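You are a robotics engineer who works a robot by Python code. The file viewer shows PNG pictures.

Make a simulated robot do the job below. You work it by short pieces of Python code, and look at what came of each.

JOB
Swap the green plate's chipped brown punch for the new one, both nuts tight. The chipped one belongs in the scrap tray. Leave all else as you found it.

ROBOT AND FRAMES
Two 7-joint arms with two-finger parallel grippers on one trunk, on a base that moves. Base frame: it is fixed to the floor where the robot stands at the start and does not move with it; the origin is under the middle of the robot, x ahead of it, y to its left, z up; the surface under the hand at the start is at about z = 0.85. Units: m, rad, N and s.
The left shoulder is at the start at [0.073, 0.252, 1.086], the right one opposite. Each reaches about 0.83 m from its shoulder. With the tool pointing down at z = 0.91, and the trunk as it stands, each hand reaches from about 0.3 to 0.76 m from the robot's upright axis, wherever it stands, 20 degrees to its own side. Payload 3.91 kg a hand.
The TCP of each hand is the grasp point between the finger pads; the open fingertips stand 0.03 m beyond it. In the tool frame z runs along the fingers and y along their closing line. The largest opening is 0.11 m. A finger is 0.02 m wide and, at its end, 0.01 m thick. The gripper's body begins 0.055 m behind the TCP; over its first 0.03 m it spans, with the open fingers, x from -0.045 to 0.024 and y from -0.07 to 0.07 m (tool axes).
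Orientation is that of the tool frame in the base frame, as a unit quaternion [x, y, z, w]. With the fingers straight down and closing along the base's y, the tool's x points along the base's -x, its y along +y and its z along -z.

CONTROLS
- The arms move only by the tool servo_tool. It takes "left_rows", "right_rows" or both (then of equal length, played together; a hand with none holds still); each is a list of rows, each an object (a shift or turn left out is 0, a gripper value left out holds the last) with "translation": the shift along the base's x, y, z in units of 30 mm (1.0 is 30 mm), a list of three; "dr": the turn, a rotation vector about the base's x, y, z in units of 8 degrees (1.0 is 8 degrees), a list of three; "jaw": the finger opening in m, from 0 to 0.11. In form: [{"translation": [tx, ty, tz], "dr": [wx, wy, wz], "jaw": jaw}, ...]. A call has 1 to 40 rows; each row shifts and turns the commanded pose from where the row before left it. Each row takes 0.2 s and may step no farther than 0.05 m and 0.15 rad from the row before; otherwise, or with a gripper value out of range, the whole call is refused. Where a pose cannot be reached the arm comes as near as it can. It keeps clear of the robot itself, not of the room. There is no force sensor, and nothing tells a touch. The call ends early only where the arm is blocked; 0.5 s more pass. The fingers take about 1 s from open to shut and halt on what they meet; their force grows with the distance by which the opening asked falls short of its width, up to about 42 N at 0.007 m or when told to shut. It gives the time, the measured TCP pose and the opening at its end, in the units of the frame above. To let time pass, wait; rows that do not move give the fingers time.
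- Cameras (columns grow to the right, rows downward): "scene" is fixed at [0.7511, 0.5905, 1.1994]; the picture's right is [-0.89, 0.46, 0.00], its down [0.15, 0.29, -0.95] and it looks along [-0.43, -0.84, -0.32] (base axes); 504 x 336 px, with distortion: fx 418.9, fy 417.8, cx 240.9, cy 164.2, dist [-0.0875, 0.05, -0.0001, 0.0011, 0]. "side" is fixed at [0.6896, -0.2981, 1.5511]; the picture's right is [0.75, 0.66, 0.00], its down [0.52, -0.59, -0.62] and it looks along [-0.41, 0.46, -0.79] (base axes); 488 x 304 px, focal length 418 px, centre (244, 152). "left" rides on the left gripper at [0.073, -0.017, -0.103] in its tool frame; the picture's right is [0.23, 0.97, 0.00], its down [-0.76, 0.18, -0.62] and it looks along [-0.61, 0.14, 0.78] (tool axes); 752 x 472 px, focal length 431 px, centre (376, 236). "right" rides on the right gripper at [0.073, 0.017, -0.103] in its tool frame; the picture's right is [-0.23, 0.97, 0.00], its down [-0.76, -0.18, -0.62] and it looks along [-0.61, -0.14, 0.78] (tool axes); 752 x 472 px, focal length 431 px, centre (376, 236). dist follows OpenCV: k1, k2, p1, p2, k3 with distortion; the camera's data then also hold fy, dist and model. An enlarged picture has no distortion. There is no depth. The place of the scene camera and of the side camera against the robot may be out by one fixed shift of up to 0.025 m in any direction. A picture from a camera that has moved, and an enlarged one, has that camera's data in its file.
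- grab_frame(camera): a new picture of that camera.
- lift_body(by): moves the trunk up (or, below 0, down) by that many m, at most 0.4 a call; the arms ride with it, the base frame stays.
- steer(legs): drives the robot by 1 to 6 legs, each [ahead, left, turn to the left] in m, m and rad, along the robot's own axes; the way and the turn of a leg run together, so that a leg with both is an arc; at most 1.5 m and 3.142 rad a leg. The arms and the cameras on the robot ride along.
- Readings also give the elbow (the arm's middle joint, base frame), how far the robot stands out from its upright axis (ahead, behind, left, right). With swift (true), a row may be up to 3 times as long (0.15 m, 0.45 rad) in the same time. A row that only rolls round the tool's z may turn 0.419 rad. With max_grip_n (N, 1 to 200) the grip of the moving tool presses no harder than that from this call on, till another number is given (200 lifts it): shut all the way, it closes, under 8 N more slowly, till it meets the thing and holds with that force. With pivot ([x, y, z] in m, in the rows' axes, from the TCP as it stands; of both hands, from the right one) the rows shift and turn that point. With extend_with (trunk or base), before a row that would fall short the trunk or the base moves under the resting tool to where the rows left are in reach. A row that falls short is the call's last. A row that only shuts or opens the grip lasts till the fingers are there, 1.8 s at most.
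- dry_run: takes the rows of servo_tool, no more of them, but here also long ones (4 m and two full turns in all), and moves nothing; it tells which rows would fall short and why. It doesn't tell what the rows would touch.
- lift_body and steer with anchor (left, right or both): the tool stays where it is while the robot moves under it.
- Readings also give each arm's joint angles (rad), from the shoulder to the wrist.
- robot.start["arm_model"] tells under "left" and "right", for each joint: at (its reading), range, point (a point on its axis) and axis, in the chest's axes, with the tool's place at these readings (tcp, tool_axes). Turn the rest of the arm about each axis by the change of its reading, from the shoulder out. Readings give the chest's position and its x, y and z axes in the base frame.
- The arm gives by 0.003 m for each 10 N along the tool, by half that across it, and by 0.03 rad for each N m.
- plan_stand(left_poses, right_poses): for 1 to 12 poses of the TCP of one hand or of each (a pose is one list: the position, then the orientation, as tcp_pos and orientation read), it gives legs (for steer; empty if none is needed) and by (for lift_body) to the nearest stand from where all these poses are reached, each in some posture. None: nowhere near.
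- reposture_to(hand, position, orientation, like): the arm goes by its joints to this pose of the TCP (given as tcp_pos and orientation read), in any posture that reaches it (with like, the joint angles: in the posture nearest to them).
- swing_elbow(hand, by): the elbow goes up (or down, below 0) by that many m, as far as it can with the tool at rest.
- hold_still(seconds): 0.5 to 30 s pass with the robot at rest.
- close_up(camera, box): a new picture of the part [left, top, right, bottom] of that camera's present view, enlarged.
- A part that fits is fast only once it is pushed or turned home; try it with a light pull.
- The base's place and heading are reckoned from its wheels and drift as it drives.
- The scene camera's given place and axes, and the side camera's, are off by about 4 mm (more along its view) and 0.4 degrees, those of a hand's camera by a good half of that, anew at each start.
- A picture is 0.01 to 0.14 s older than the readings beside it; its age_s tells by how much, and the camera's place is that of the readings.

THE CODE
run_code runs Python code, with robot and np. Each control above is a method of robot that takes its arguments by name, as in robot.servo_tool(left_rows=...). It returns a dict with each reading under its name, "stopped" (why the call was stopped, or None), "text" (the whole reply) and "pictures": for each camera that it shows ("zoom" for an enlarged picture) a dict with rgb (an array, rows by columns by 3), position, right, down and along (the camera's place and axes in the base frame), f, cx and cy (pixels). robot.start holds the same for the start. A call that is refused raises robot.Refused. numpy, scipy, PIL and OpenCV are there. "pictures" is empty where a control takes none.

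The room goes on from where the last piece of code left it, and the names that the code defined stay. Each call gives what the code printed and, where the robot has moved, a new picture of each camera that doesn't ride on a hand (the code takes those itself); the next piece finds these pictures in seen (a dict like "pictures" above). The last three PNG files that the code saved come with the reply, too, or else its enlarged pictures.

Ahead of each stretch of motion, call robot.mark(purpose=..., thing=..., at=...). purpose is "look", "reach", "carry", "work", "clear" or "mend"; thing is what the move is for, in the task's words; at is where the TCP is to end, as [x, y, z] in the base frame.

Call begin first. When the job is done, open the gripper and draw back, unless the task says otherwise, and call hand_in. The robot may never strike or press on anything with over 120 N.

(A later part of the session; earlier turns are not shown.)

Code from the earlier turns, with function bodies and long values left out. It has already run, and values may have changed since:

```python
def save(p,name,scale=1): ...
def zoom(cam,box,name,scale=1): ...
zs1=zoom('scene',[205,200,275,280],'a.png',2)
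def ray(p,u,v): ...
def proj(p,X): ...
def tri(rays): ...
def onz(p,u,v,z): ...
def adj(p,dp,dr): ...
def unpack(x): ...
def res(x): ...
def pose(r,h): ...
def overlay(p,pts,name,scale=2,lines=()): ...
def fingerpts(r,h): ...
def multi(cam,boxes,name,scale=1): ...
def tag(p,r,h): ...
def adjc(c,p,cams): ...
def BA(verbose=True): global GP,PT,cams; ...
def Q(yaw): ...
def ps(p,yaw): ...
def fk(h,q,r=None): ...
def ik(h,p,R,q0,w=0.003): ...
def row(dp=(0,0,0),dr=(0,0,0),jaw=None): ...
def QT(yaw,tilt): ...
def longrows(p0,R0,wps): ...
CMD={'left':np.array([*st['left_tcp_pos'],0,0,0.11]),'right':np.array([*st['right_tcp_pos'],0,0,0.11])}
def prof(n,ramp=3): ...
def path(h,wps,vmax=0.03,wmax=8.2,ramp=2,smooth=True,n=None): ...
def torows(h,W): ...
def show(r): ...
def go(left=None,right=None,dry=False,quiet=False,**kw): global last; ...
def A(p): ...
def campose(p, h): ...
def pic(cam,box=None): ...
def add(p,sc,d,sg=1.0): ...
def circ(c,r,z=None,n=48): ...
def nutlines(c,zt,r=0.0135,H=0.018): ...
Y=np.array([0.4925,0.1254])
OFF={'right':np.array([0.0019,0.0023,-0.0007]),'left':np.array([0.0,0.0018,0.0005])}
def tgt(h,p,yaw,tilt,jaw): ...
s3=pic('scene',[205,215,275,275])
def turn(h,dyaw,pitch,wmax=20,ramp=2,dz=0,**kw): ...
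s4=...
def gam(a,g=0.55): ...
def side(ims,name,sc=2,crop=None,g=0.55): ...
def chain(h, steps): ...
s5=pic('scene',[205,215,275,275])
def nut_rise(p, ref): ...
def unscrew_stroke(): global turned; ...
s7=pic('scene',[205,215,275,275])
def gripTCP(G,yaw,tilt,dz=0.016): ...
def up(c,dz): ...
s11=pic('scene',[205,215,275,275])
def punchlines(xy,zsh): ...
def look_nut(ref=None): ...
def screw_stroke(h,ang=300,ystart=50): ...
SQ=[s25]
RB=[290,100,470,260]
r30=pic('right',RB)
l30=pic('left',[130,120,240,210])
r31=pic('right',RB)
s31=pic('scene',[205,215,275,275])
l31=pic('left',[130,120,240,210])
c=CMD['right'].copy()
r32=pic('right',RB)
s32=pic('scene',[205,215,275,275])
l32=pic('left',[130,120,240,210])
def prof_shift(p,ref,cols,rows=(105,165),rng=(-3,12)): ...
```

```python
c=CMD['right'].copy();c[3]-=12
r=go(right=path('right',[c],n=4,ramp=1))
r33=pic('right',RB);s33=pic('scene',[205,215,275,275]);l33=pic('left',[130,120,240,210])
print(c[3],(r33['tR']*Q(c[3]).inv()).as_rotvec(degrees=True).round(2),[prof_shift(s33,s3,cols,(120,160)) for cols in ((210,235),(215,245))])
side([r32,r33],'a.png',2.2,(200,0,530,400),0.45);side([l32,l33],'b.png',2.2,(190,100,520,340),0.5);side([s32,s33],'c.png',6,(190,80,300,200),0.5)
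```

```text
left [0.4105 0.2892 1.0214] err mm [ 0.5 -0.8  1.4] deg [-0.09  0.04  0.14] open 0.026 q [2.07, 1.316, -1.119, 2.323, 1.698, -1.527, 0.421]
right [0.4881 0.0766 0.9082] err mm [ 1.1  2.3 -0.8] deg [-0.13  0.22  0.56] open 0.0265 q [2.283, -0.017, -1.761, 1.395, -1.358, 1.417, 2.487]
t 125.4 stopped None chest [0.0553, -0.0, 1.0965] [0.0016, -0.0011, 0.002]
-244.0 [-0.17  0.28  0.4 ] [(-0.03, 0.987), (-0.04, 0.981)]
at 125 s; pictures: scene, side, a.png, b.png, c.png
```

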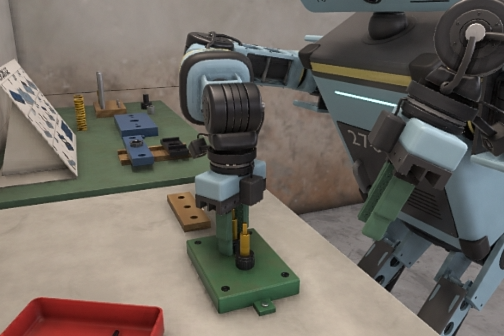

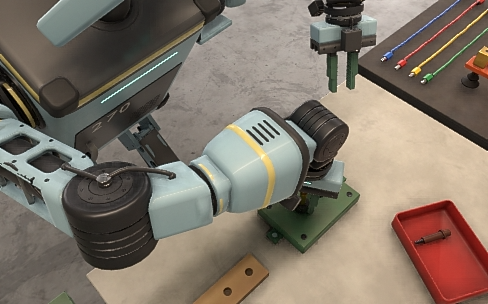

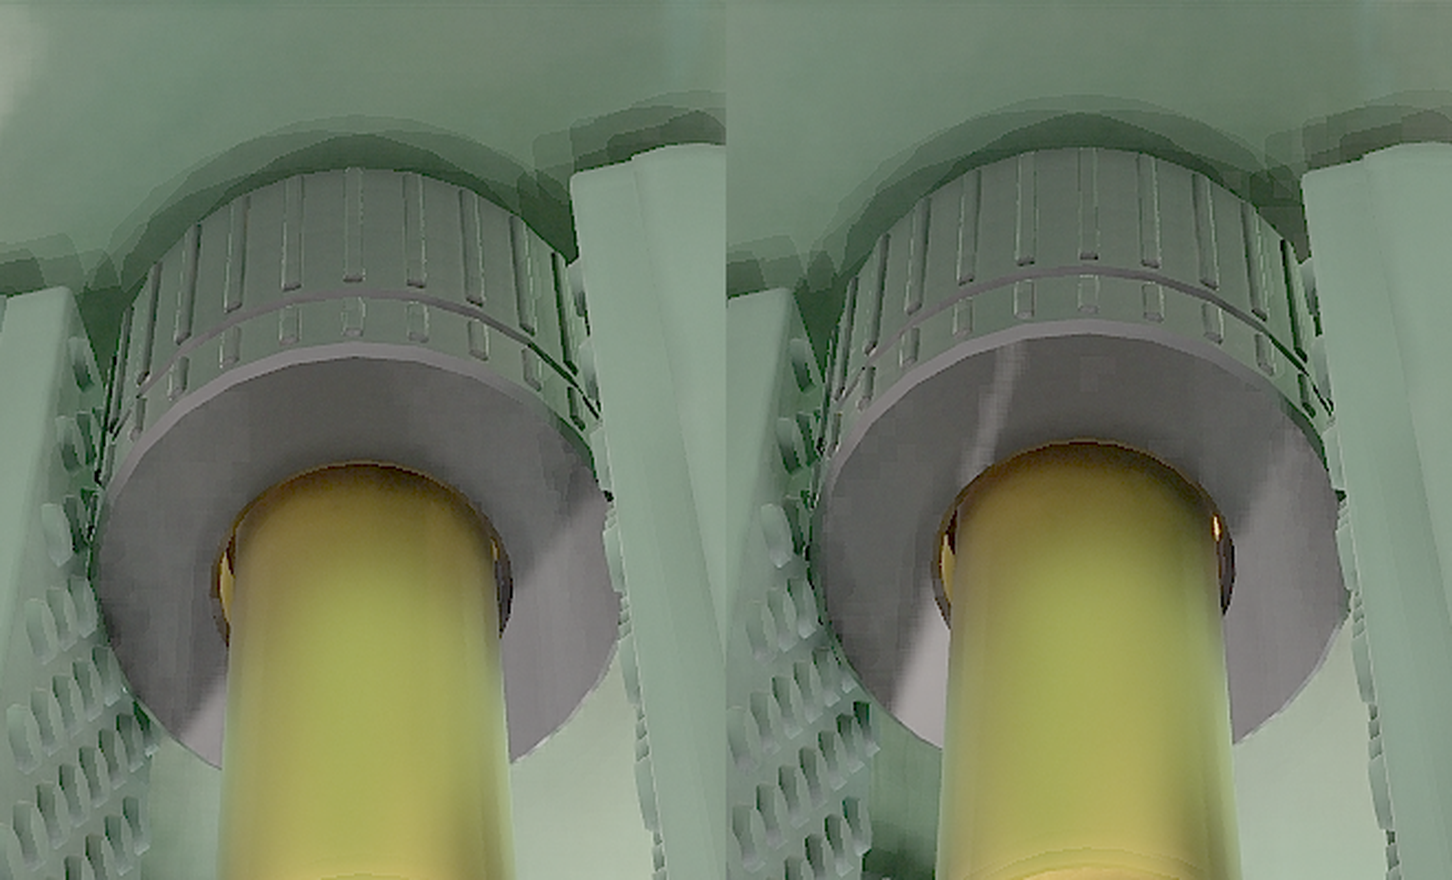

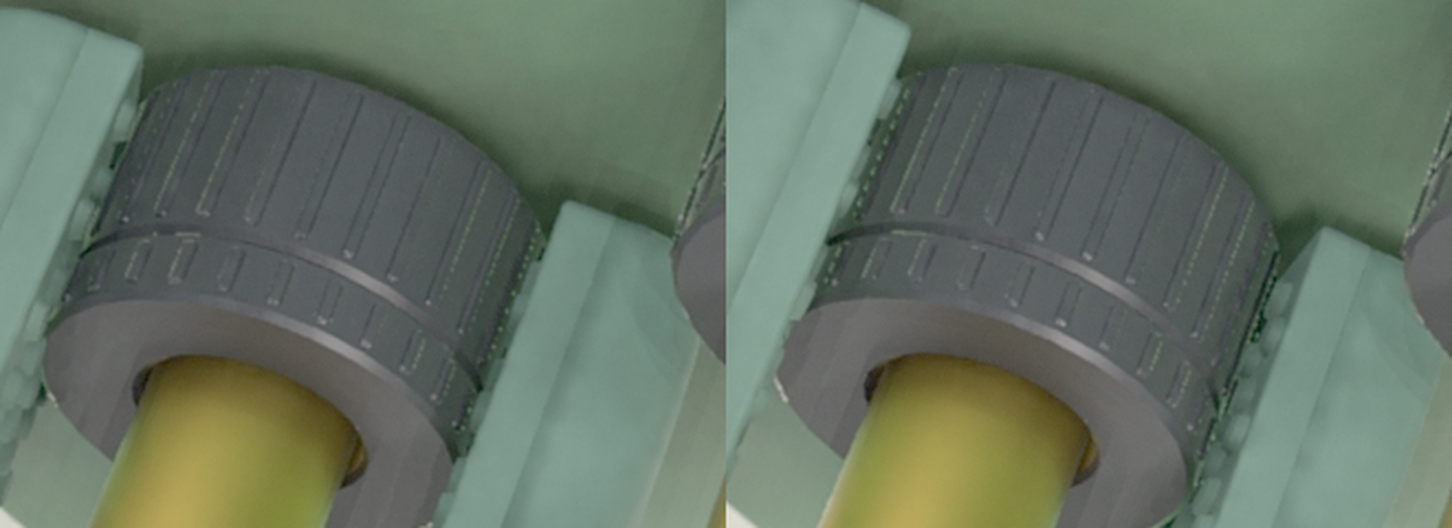

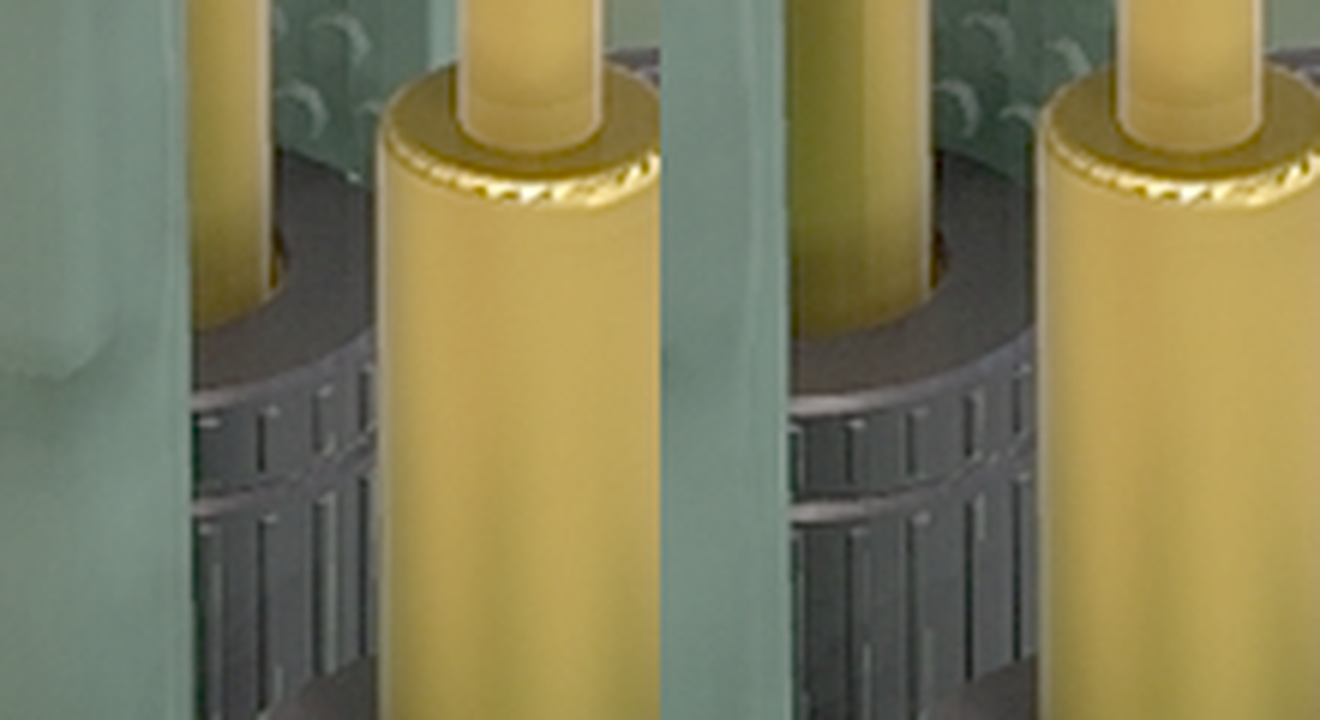

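```python
c=CMD['right'].copy();c[3]-=8
r=go(right=path('right',[c],n=3,ramp=1))
r34=pic('right',RB);s34=pic('scene',[205,215,275,275]);l34=pic('left',[130,120,240,210])
print(c[3],(r34['tR']*Q(c[3]).inv()).as_rotvec(degrees=True).round(2),[prof_shift(s34,s3,cols,(120,160)) for cols in ((210,235),(205,235),(215,245))])
side([r33,r34],'a.png',2.2,(200,0,530,400),0.45);side([l33,l34],'b.png',2.2,(190,100,520,340),0.5);side([s33,s34],'c.png',6,(190,80,300,200),0.5)
```

```text
left [0.4105 0.2897 1.0211] err mm [ 0.5 -0.3  1.1] deg [ 0.01 -0.01  0.13] open 0.026 q [2.07, 1.316, -1.119, 2.323, 1.698, -1.527, 0.421]
right [0.4883 0.0762 0.9083] err mm [ 1.3  1.9 -0.7] deg [0.07 0.09 0.39] open 0.026 q [2.288, -0.014, -1.766, 1.401, -1.353, 1.408, 2.628]
t 126.7 stopped None chest [0.0554, 0.0005, 1.0965] [0.0016, -0.0011, 0.002]
-252.0 [0.05 0.36 0.29] [(-0.07, 0.983), (-0.08, 0.992), (-0.05, 0.99)]
at 127 s; pictures: scene, side, a.png, b.png, c.png
```

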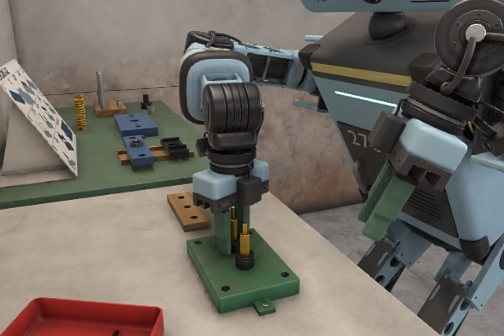

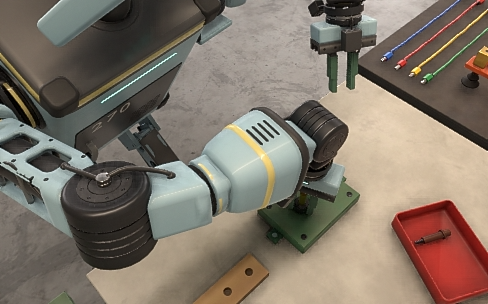

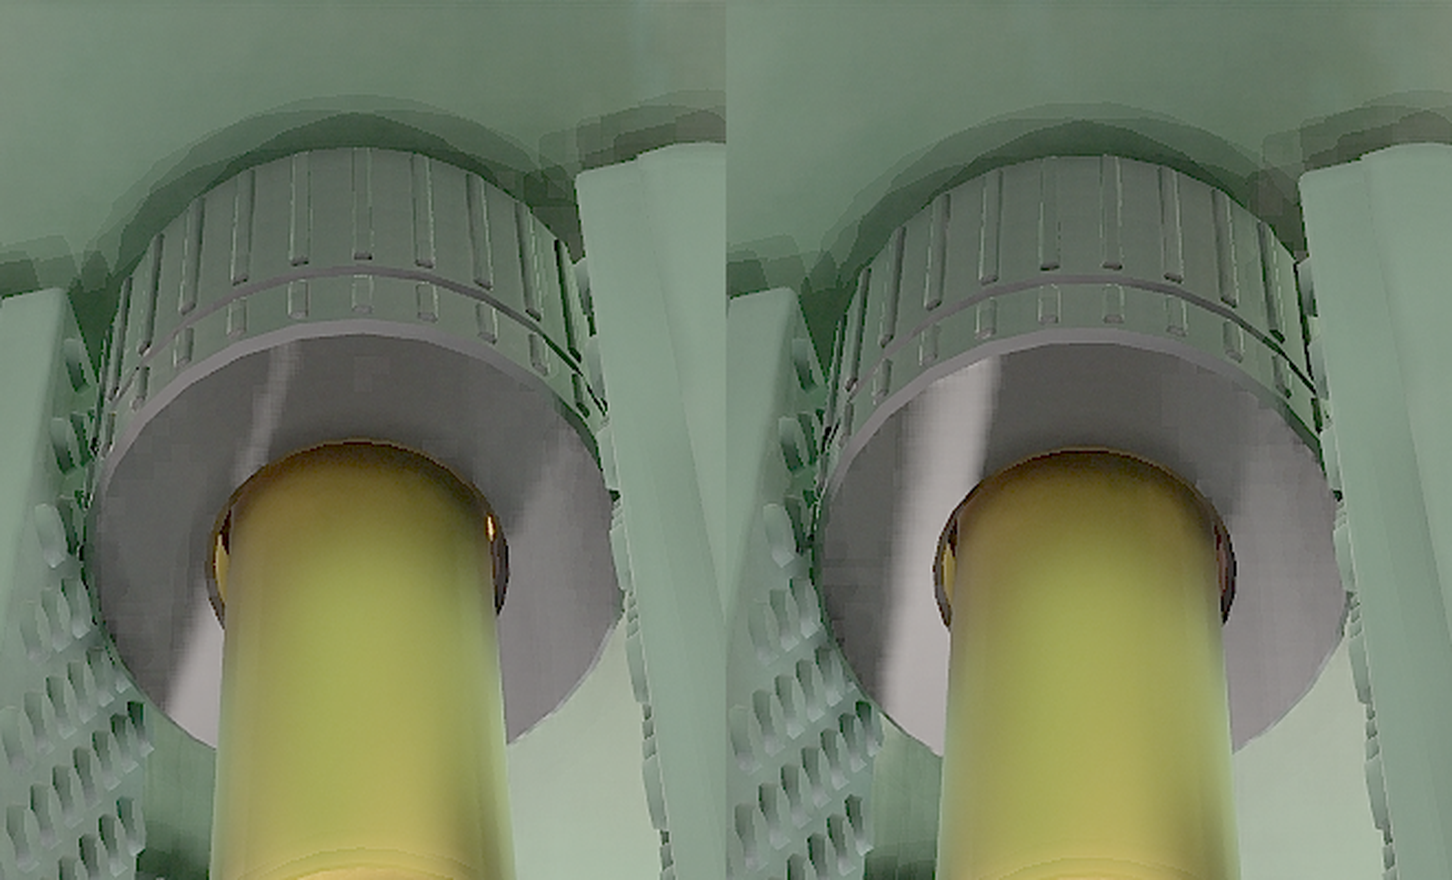

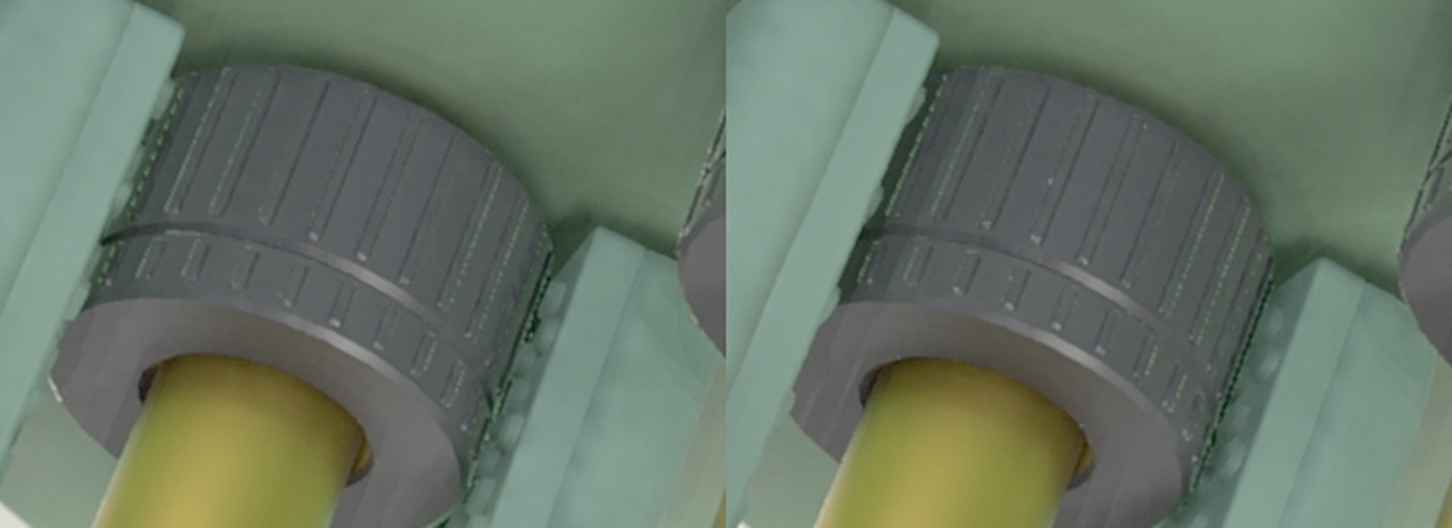

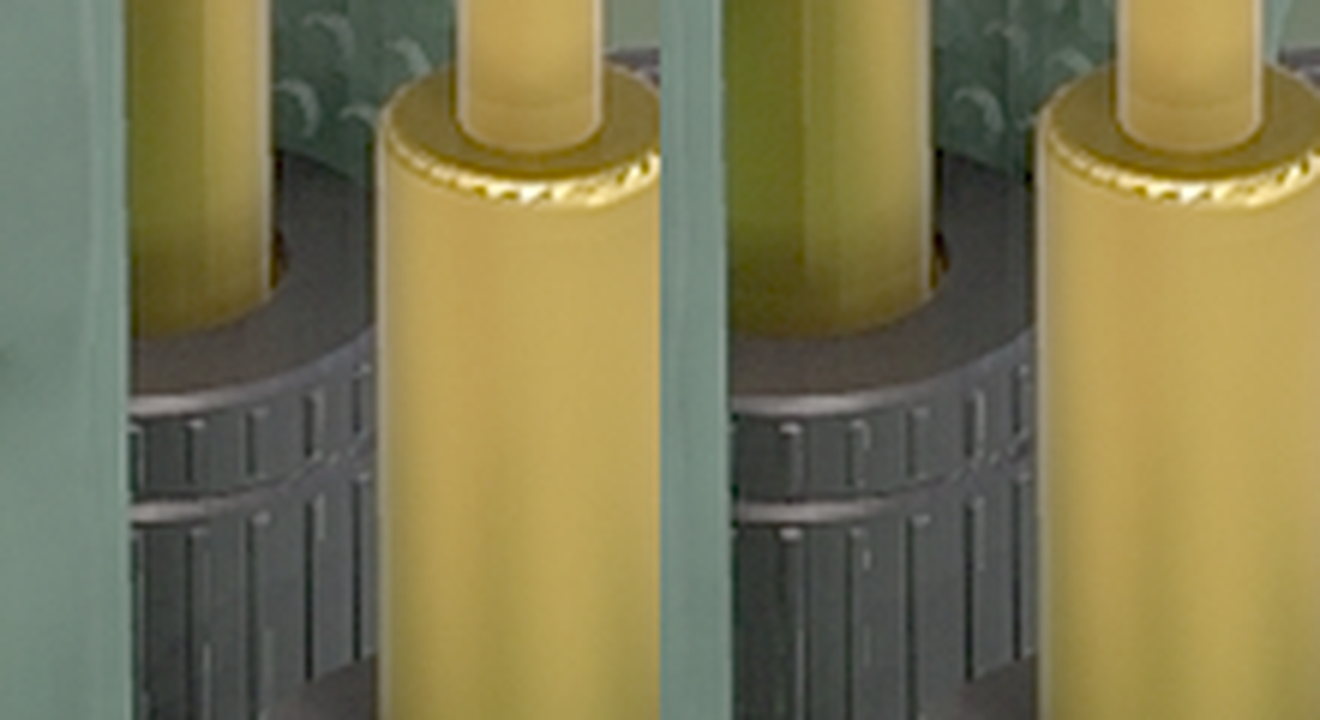

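```python
OFF['right']=np.array([0.0013,0.0014,-0.001])
c=CMD['right'].copy();c[5]=0.038
e=np.array(tgt('right',[*Y,0.9085],-210,0,0.038))
top=0.987
W=[c]+[np.r_[c[:2],z,yw,0,0.038] for z,yw in ((0.916,-252),(0.930,-249),(0.948,-245),(0.966,-240),(0.980,-235))]
for f,z,yw in ((0.15,0.988,-230),(0.5,0.991,-225),(0.85,0.989,-220),(1.0,0.982,-216),(1.0,0.970,-213),(1,0.954,-211),(1,0.938,-210),(1,0.924,-210),(1,0.914,-210),(1,e[2],-210)):
    W.append(np.r_[c[:2]+(e[:2]-c[:2])*f,z,yw,0,0.038])
go(right=W,dry=True)
robot.mark(purpose='reach',thing='the other nut (check that it is tight)',at=[*Y,0.9085])
r=go(right=W)
r35=pic('right',RB);print(r35['tp'].round(4));overlay(A(r35),[],'a.png',1.5,nutlines(Y,0.8943))
l35=pic('left',[140,110,280,220]);save(l35,'b.png',1.5)
s35=pic('scene',[215,225,265,275]);save(s35,'c.png',2)
```

```text
16 every row is in reach
left [0.4107 0.2895 1.0211] err mm [ 0.7 -0.5  1.1] deg [-0.02  0.26  0.13] open 0.026 q [2.07, 1.316, -1.119, 2.323, 1.698, -1.527, 0.421]
right [0.4914 0.1245 0.9101] err mm [0.2 0.5 0.6] deg [ 0.11 -0.03  0.09] open 0.0383 q [2.238, -0.168, -1.709, 1.194, -1.393, 1.47, 1.866]
t 130.6 stopped None chest [0.0555, 0.0003, 1.0965] [0.0016, -0.0011, 0.002]
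[0.4939 0.1263 0.907 ]
at 131 s; pictures: scene, side, a.png, b.png, c.png
```

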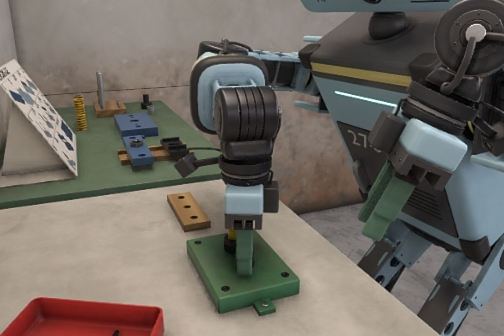

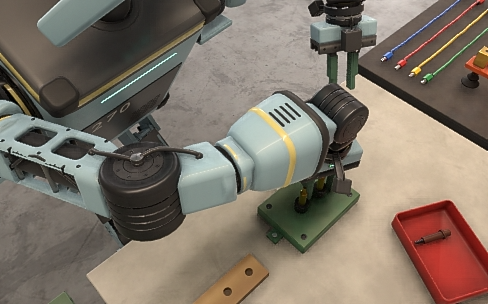

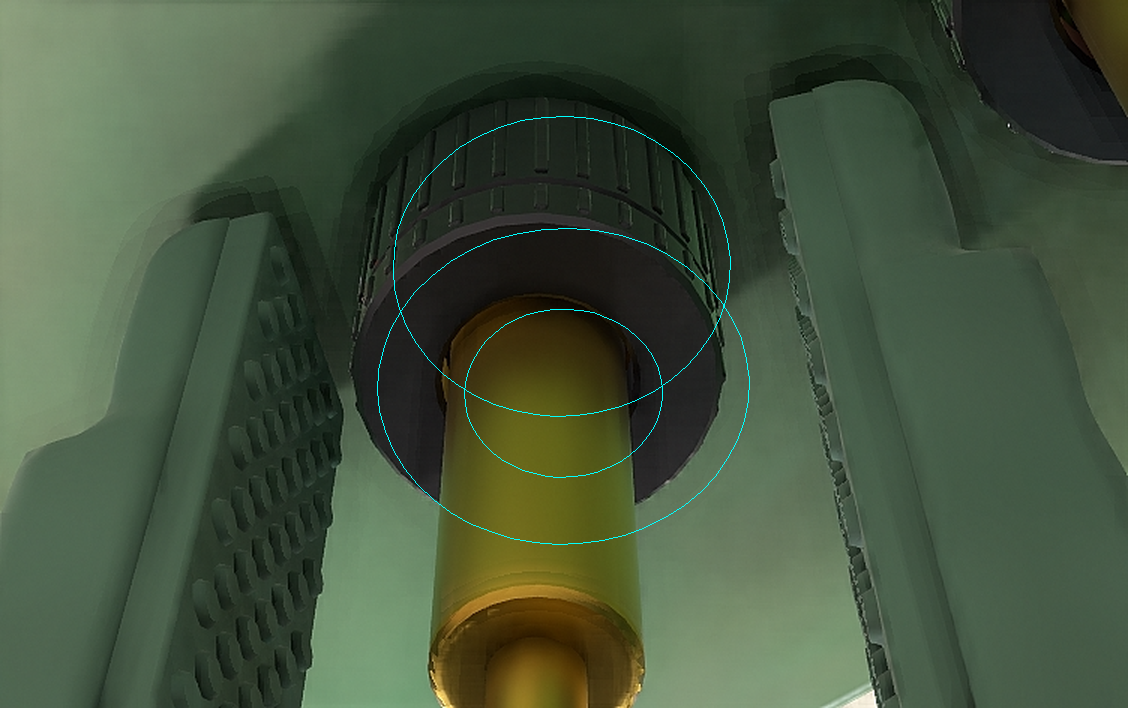

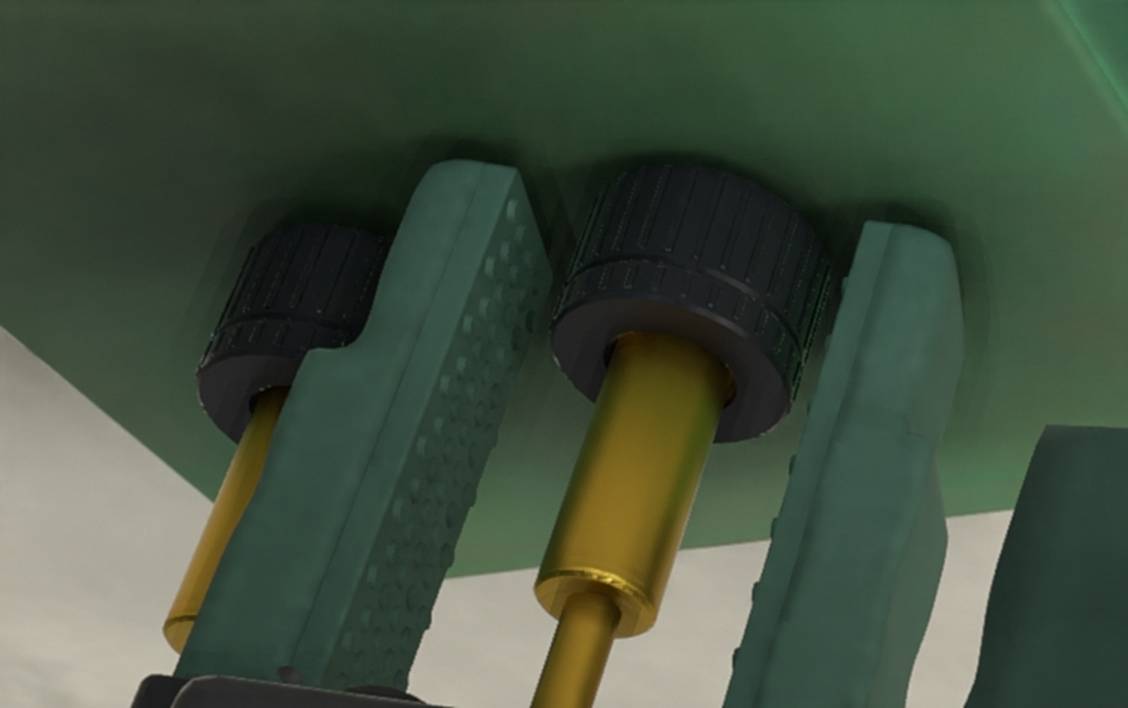

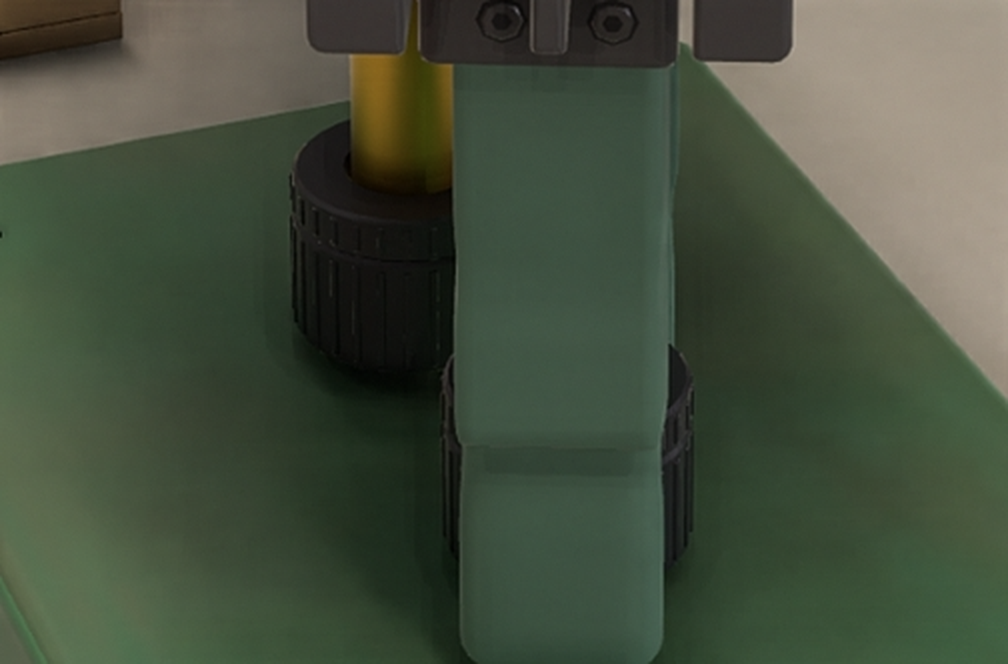

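```python
c=CMD['right'].copy();c[:2]+=[0.0004,0.0006]
c1=c.copy();c1[5]=0.018;c2=c1.copy();c2[3]-=37
robot.mark(purpose='work',thing='the other nut (try it tight)',at=[*Y,0.9085])
W=chain('right',[(c,dict(n=1)),('jaw',0.018),(c2,dict(wmax=6,ramp=1))])
r=go(right=W)
r36=pic('right',RB);l36=pic('left',[140,110,280,220])
side([l35,l36],'a.png',3,(340,80,590,320),0.5);side([r35,r36],'b.png',2.2,(200,0,530,400),0.45)
```

```text
left [0.4107 0.2895 1.0211] err mm [ 0.7 -0.5  1.1] deg [-0.02  0.26  0.13] open 0.026 q [2.07, 1.316, -1.119, 2.323, 1.698, -1.527, 0.421]
right [0.492  0.1255 0.9095] err mm [0.4 0.9 0. ] deg [-0.16 -0.03  0.57] open 0.0258 q [2.255, -0.175, -1.735, 1.189, -1.365, 1.452, 2.498]
t 133.5 stopped None chest [0.0556, 0.0004, 1.0965] [0.0016, -0.0011, 0.002]
at 134 s; pictures: scene, side, a.png, b.png
```

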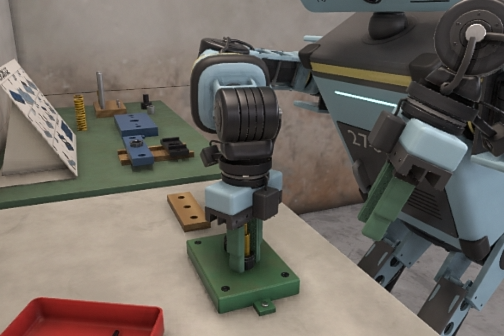

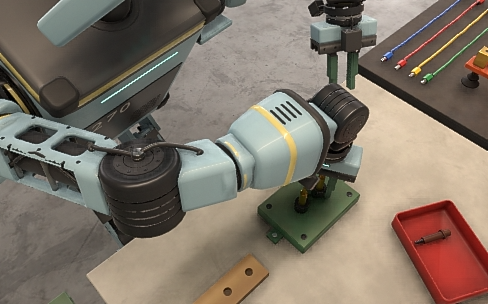

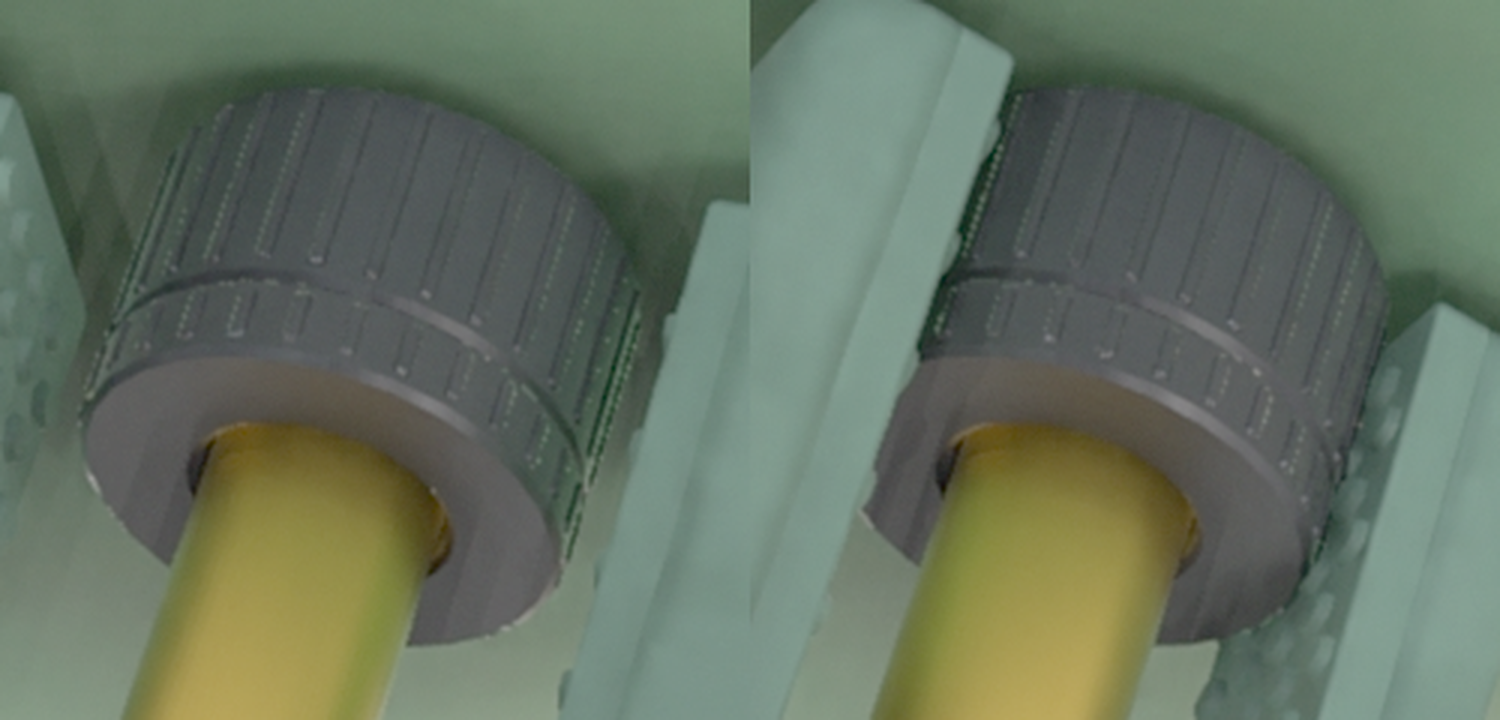

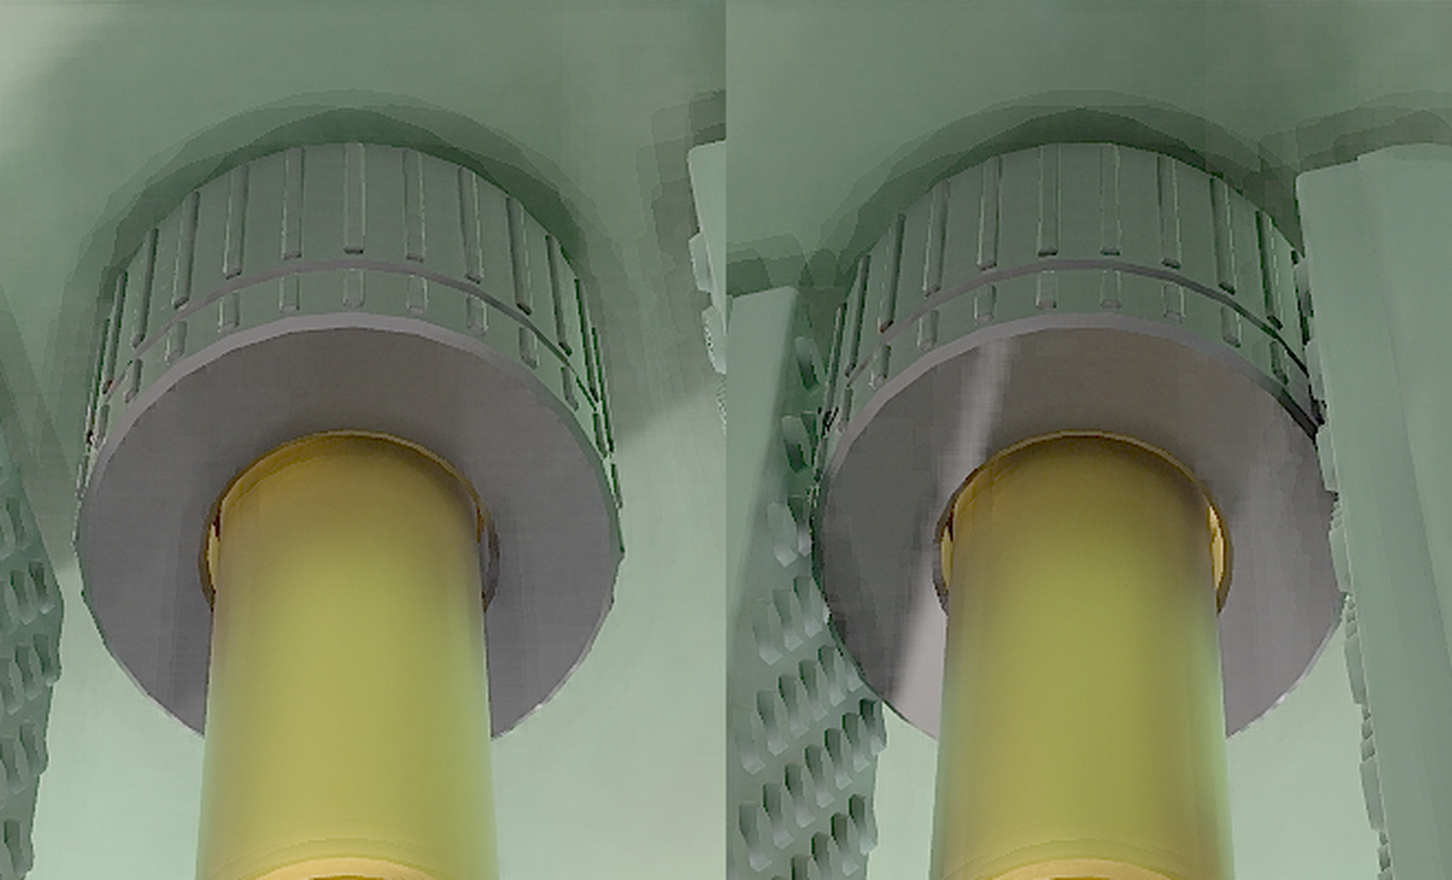

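```python
s36=pic('scene',[205,215,275,275])
side([s34,s36],'a.png',5,(215,175,345,310),0.5)
for cols in ((275,300),(280,310),(270,295)):
    print(cols,[(n,prof_shift(p,s34,cols,(228,266),(-2,2))) for n,p in (('s3',s3),('s4',s4),('s11',s11),('s33',s33),('s36',s36))])
```

```text
(275, 300) [('s3', (-0.01, 1.0)), ('s4', (0.01, 1.0)), ('s11', (-1.23, 0.287)), ('s33', (0.0, 1.0)), ('s36', (0.05, 0.994))]
(280, 310) [('s3', (-0.01, 1.0)), ('s4', (0.01, 0.999)), ('s11', (-1.21, 0.321)), ('s33', (0.0, 1.0)), ('s36', (-0.06, 0.992))]
(270, 295) [('s3', (-0.01, 1.0)), ('s4', (0.0, 1.0)), ('s11', (-0.73, 0.279)), ('s33', (0.0, 1.0)), ('s36', (0.02, 0.986))]
at 134 s; pictures: a.png
```

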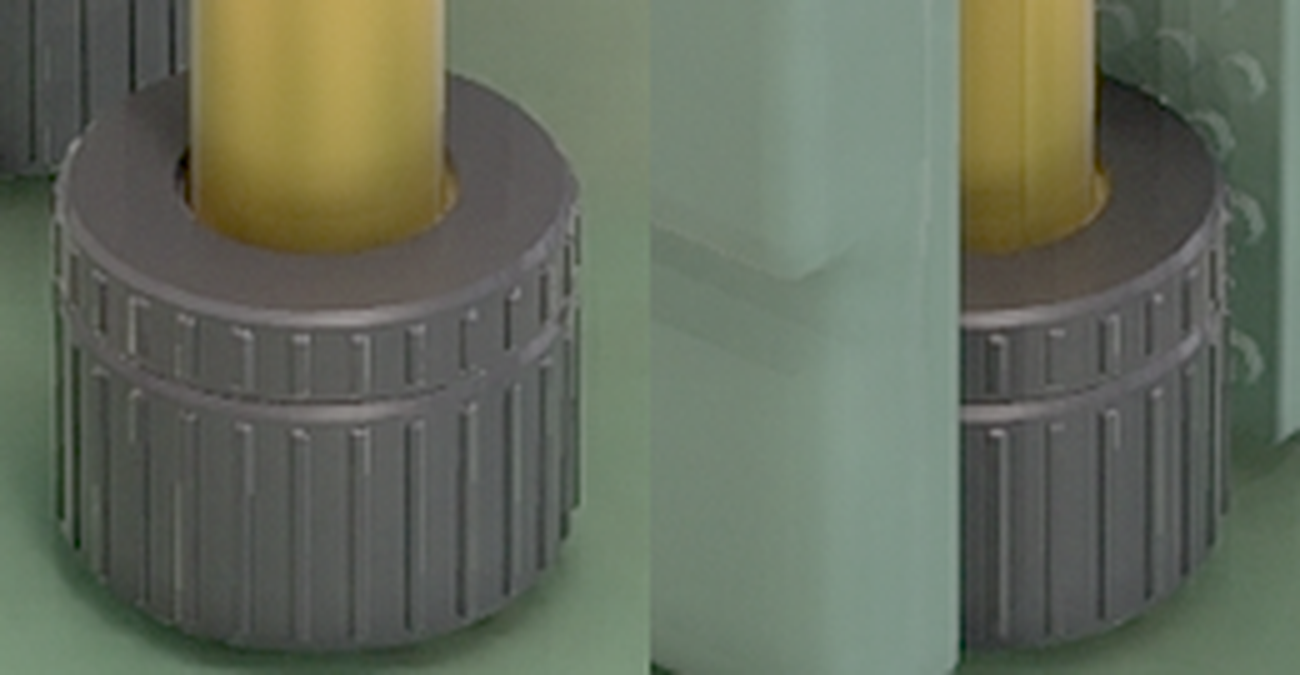

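```python
c=CMD['right'].copy();c[5]=0.038
W1=np.array([c]+[up(c,z) for z in (0.006,0.018,0.036,0.056,0.075)])
keep=CMD['right'].copy();CMD['right']=W1[-1].copy()
END=[0.46,-0.15,1.04,-200,0,0.08]
W2=path('right',[END],vmax=0.03,ramp=2);CMD['right']=keep
W2[:,2]=np.minimum(1.04,W1[-1,2]+np.cumsum([0.016,0.012,0.008]+[0.004]*(len(W2)-3)))
W=np.vstack([W1,W2]);go(right=W,dry=True)
robot.mark(purpose='clear',thing='the other nut (let go, draw back)',at=END[:3])
r=go(right=W)
sF=pic('scene',[205,200,275,280]);side([zs1,sF],'a.png',2.4,(150,20,450,310),0.7)
dF=pic('side',[200,150,488,304]);save(dF,'b.png',2.5)
s37=pic('scene',[205,215,275,275])
print([prof_shift(s37,s3,cols,(120,160)) for cols in ((210,235),(205,235))],[prof_shift(s37,s3,cols,(228,266),(-2,2)) for cols in ((255,300),(275,300))])
side([s34,s37],'c.png',3,(130,20,380,310))
```

```text
18 every row is in reach
left [0.4106 0.2895 1.0211] err mm [ 0.6 -0.5  1.1] deg [-0.02  0.26  0.13] open 0.026 q [2.063, 1.318, -1.124, 2.325, 1.693, -1.522, 0.419]
right [ 0.459  -0.1503  1.039 ] err mm [-1.  -0.3 -1. ] deg [0.25 0.07 0.08] open 0.0795 q [2.41, 0.656, -1.517, 1.894, -1.26, 1.716, 1.614]
t 138.1 stopped None chest [0.0557, -0.0013, 1.0992] [0.0016, -0.0011, 0.002]
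[(-0.02, 0.962), (-0.05, 0.975)] [(-0.02, 0.996), (-0.02, 0.997)]
at 138 s; pictures: scene, side, a.png, b.png, c.png
```

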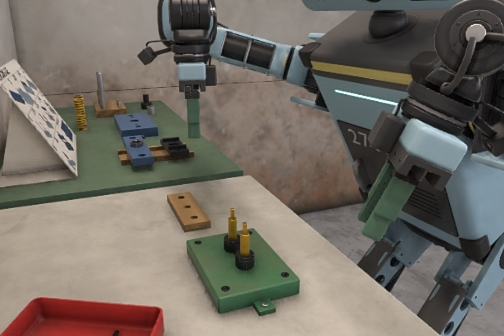

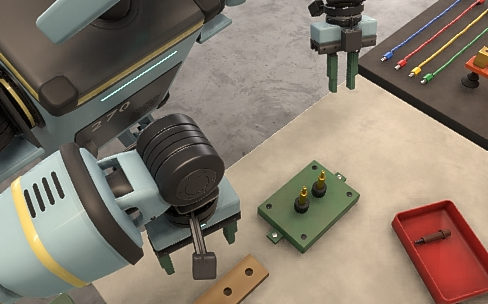

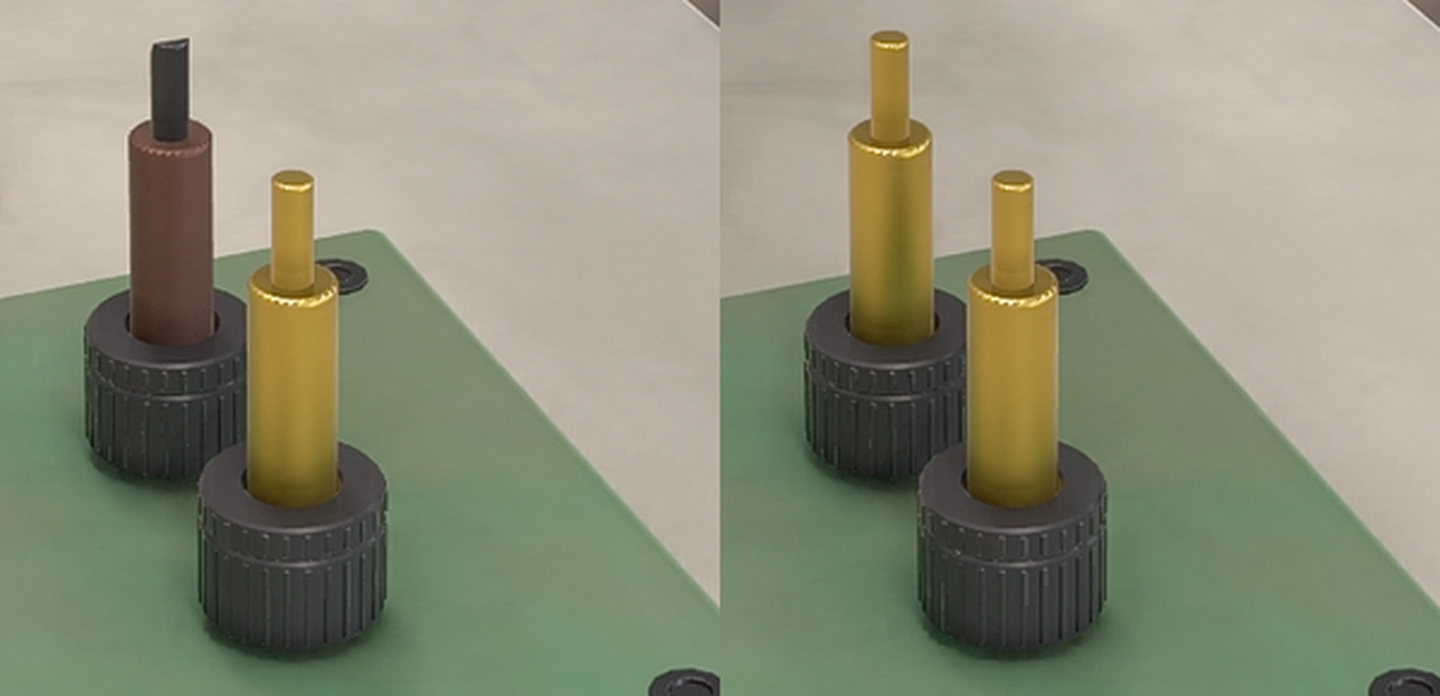

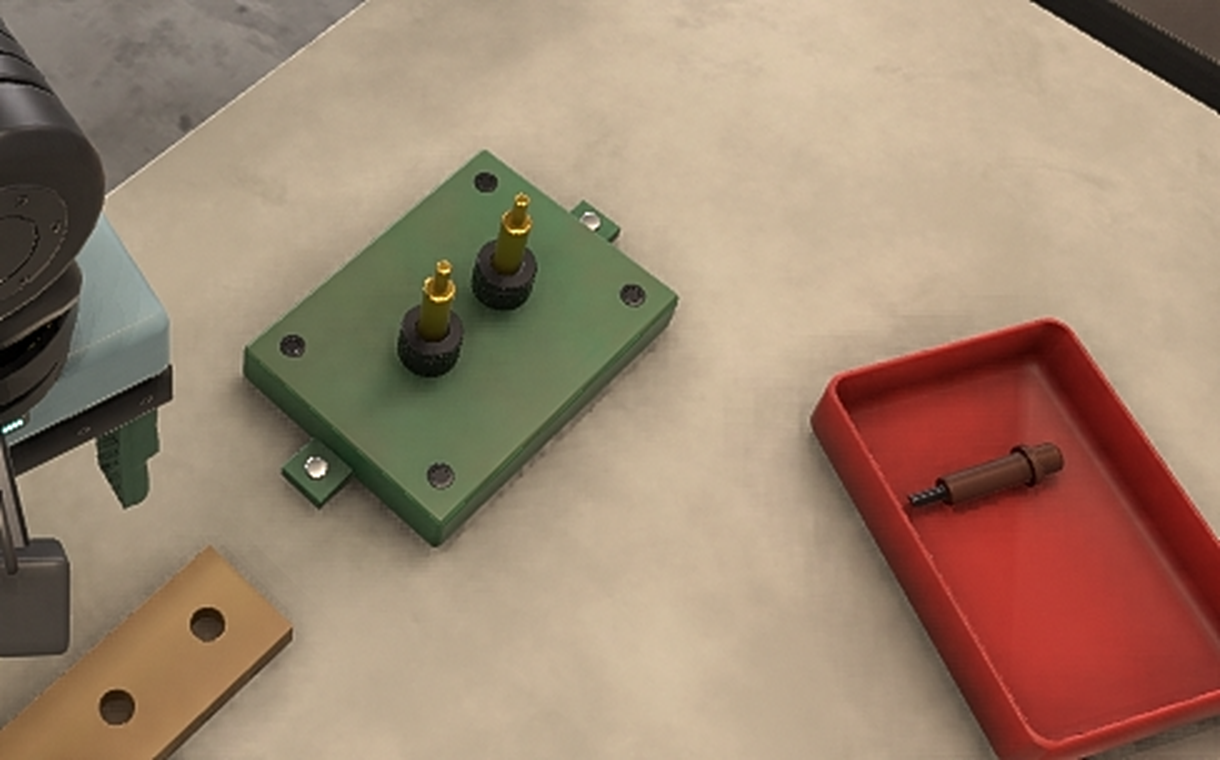

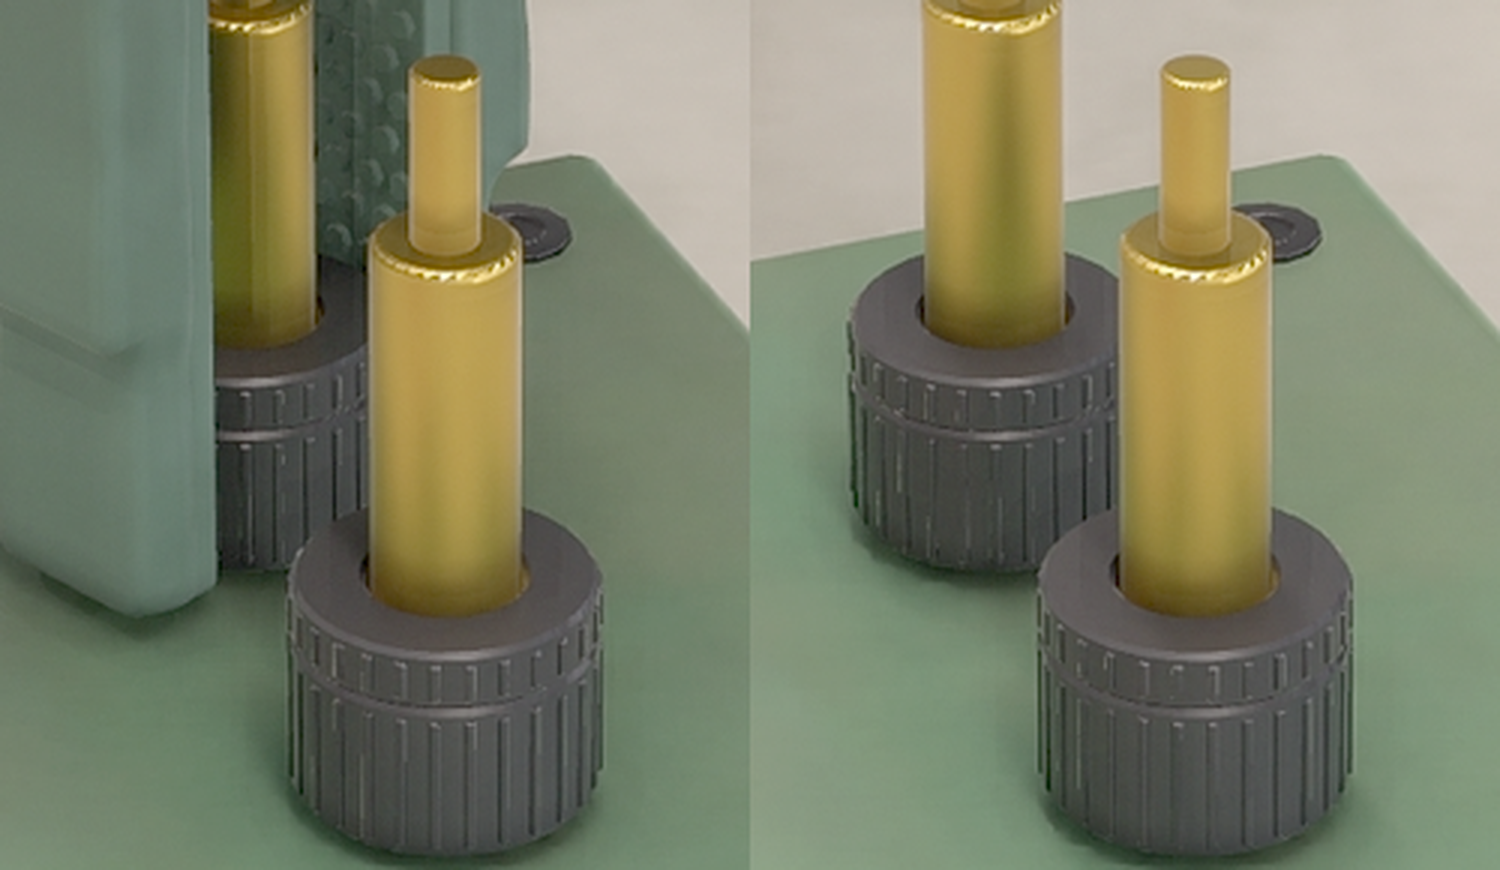

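Request:
hand_in()

```text
Handed in.
```

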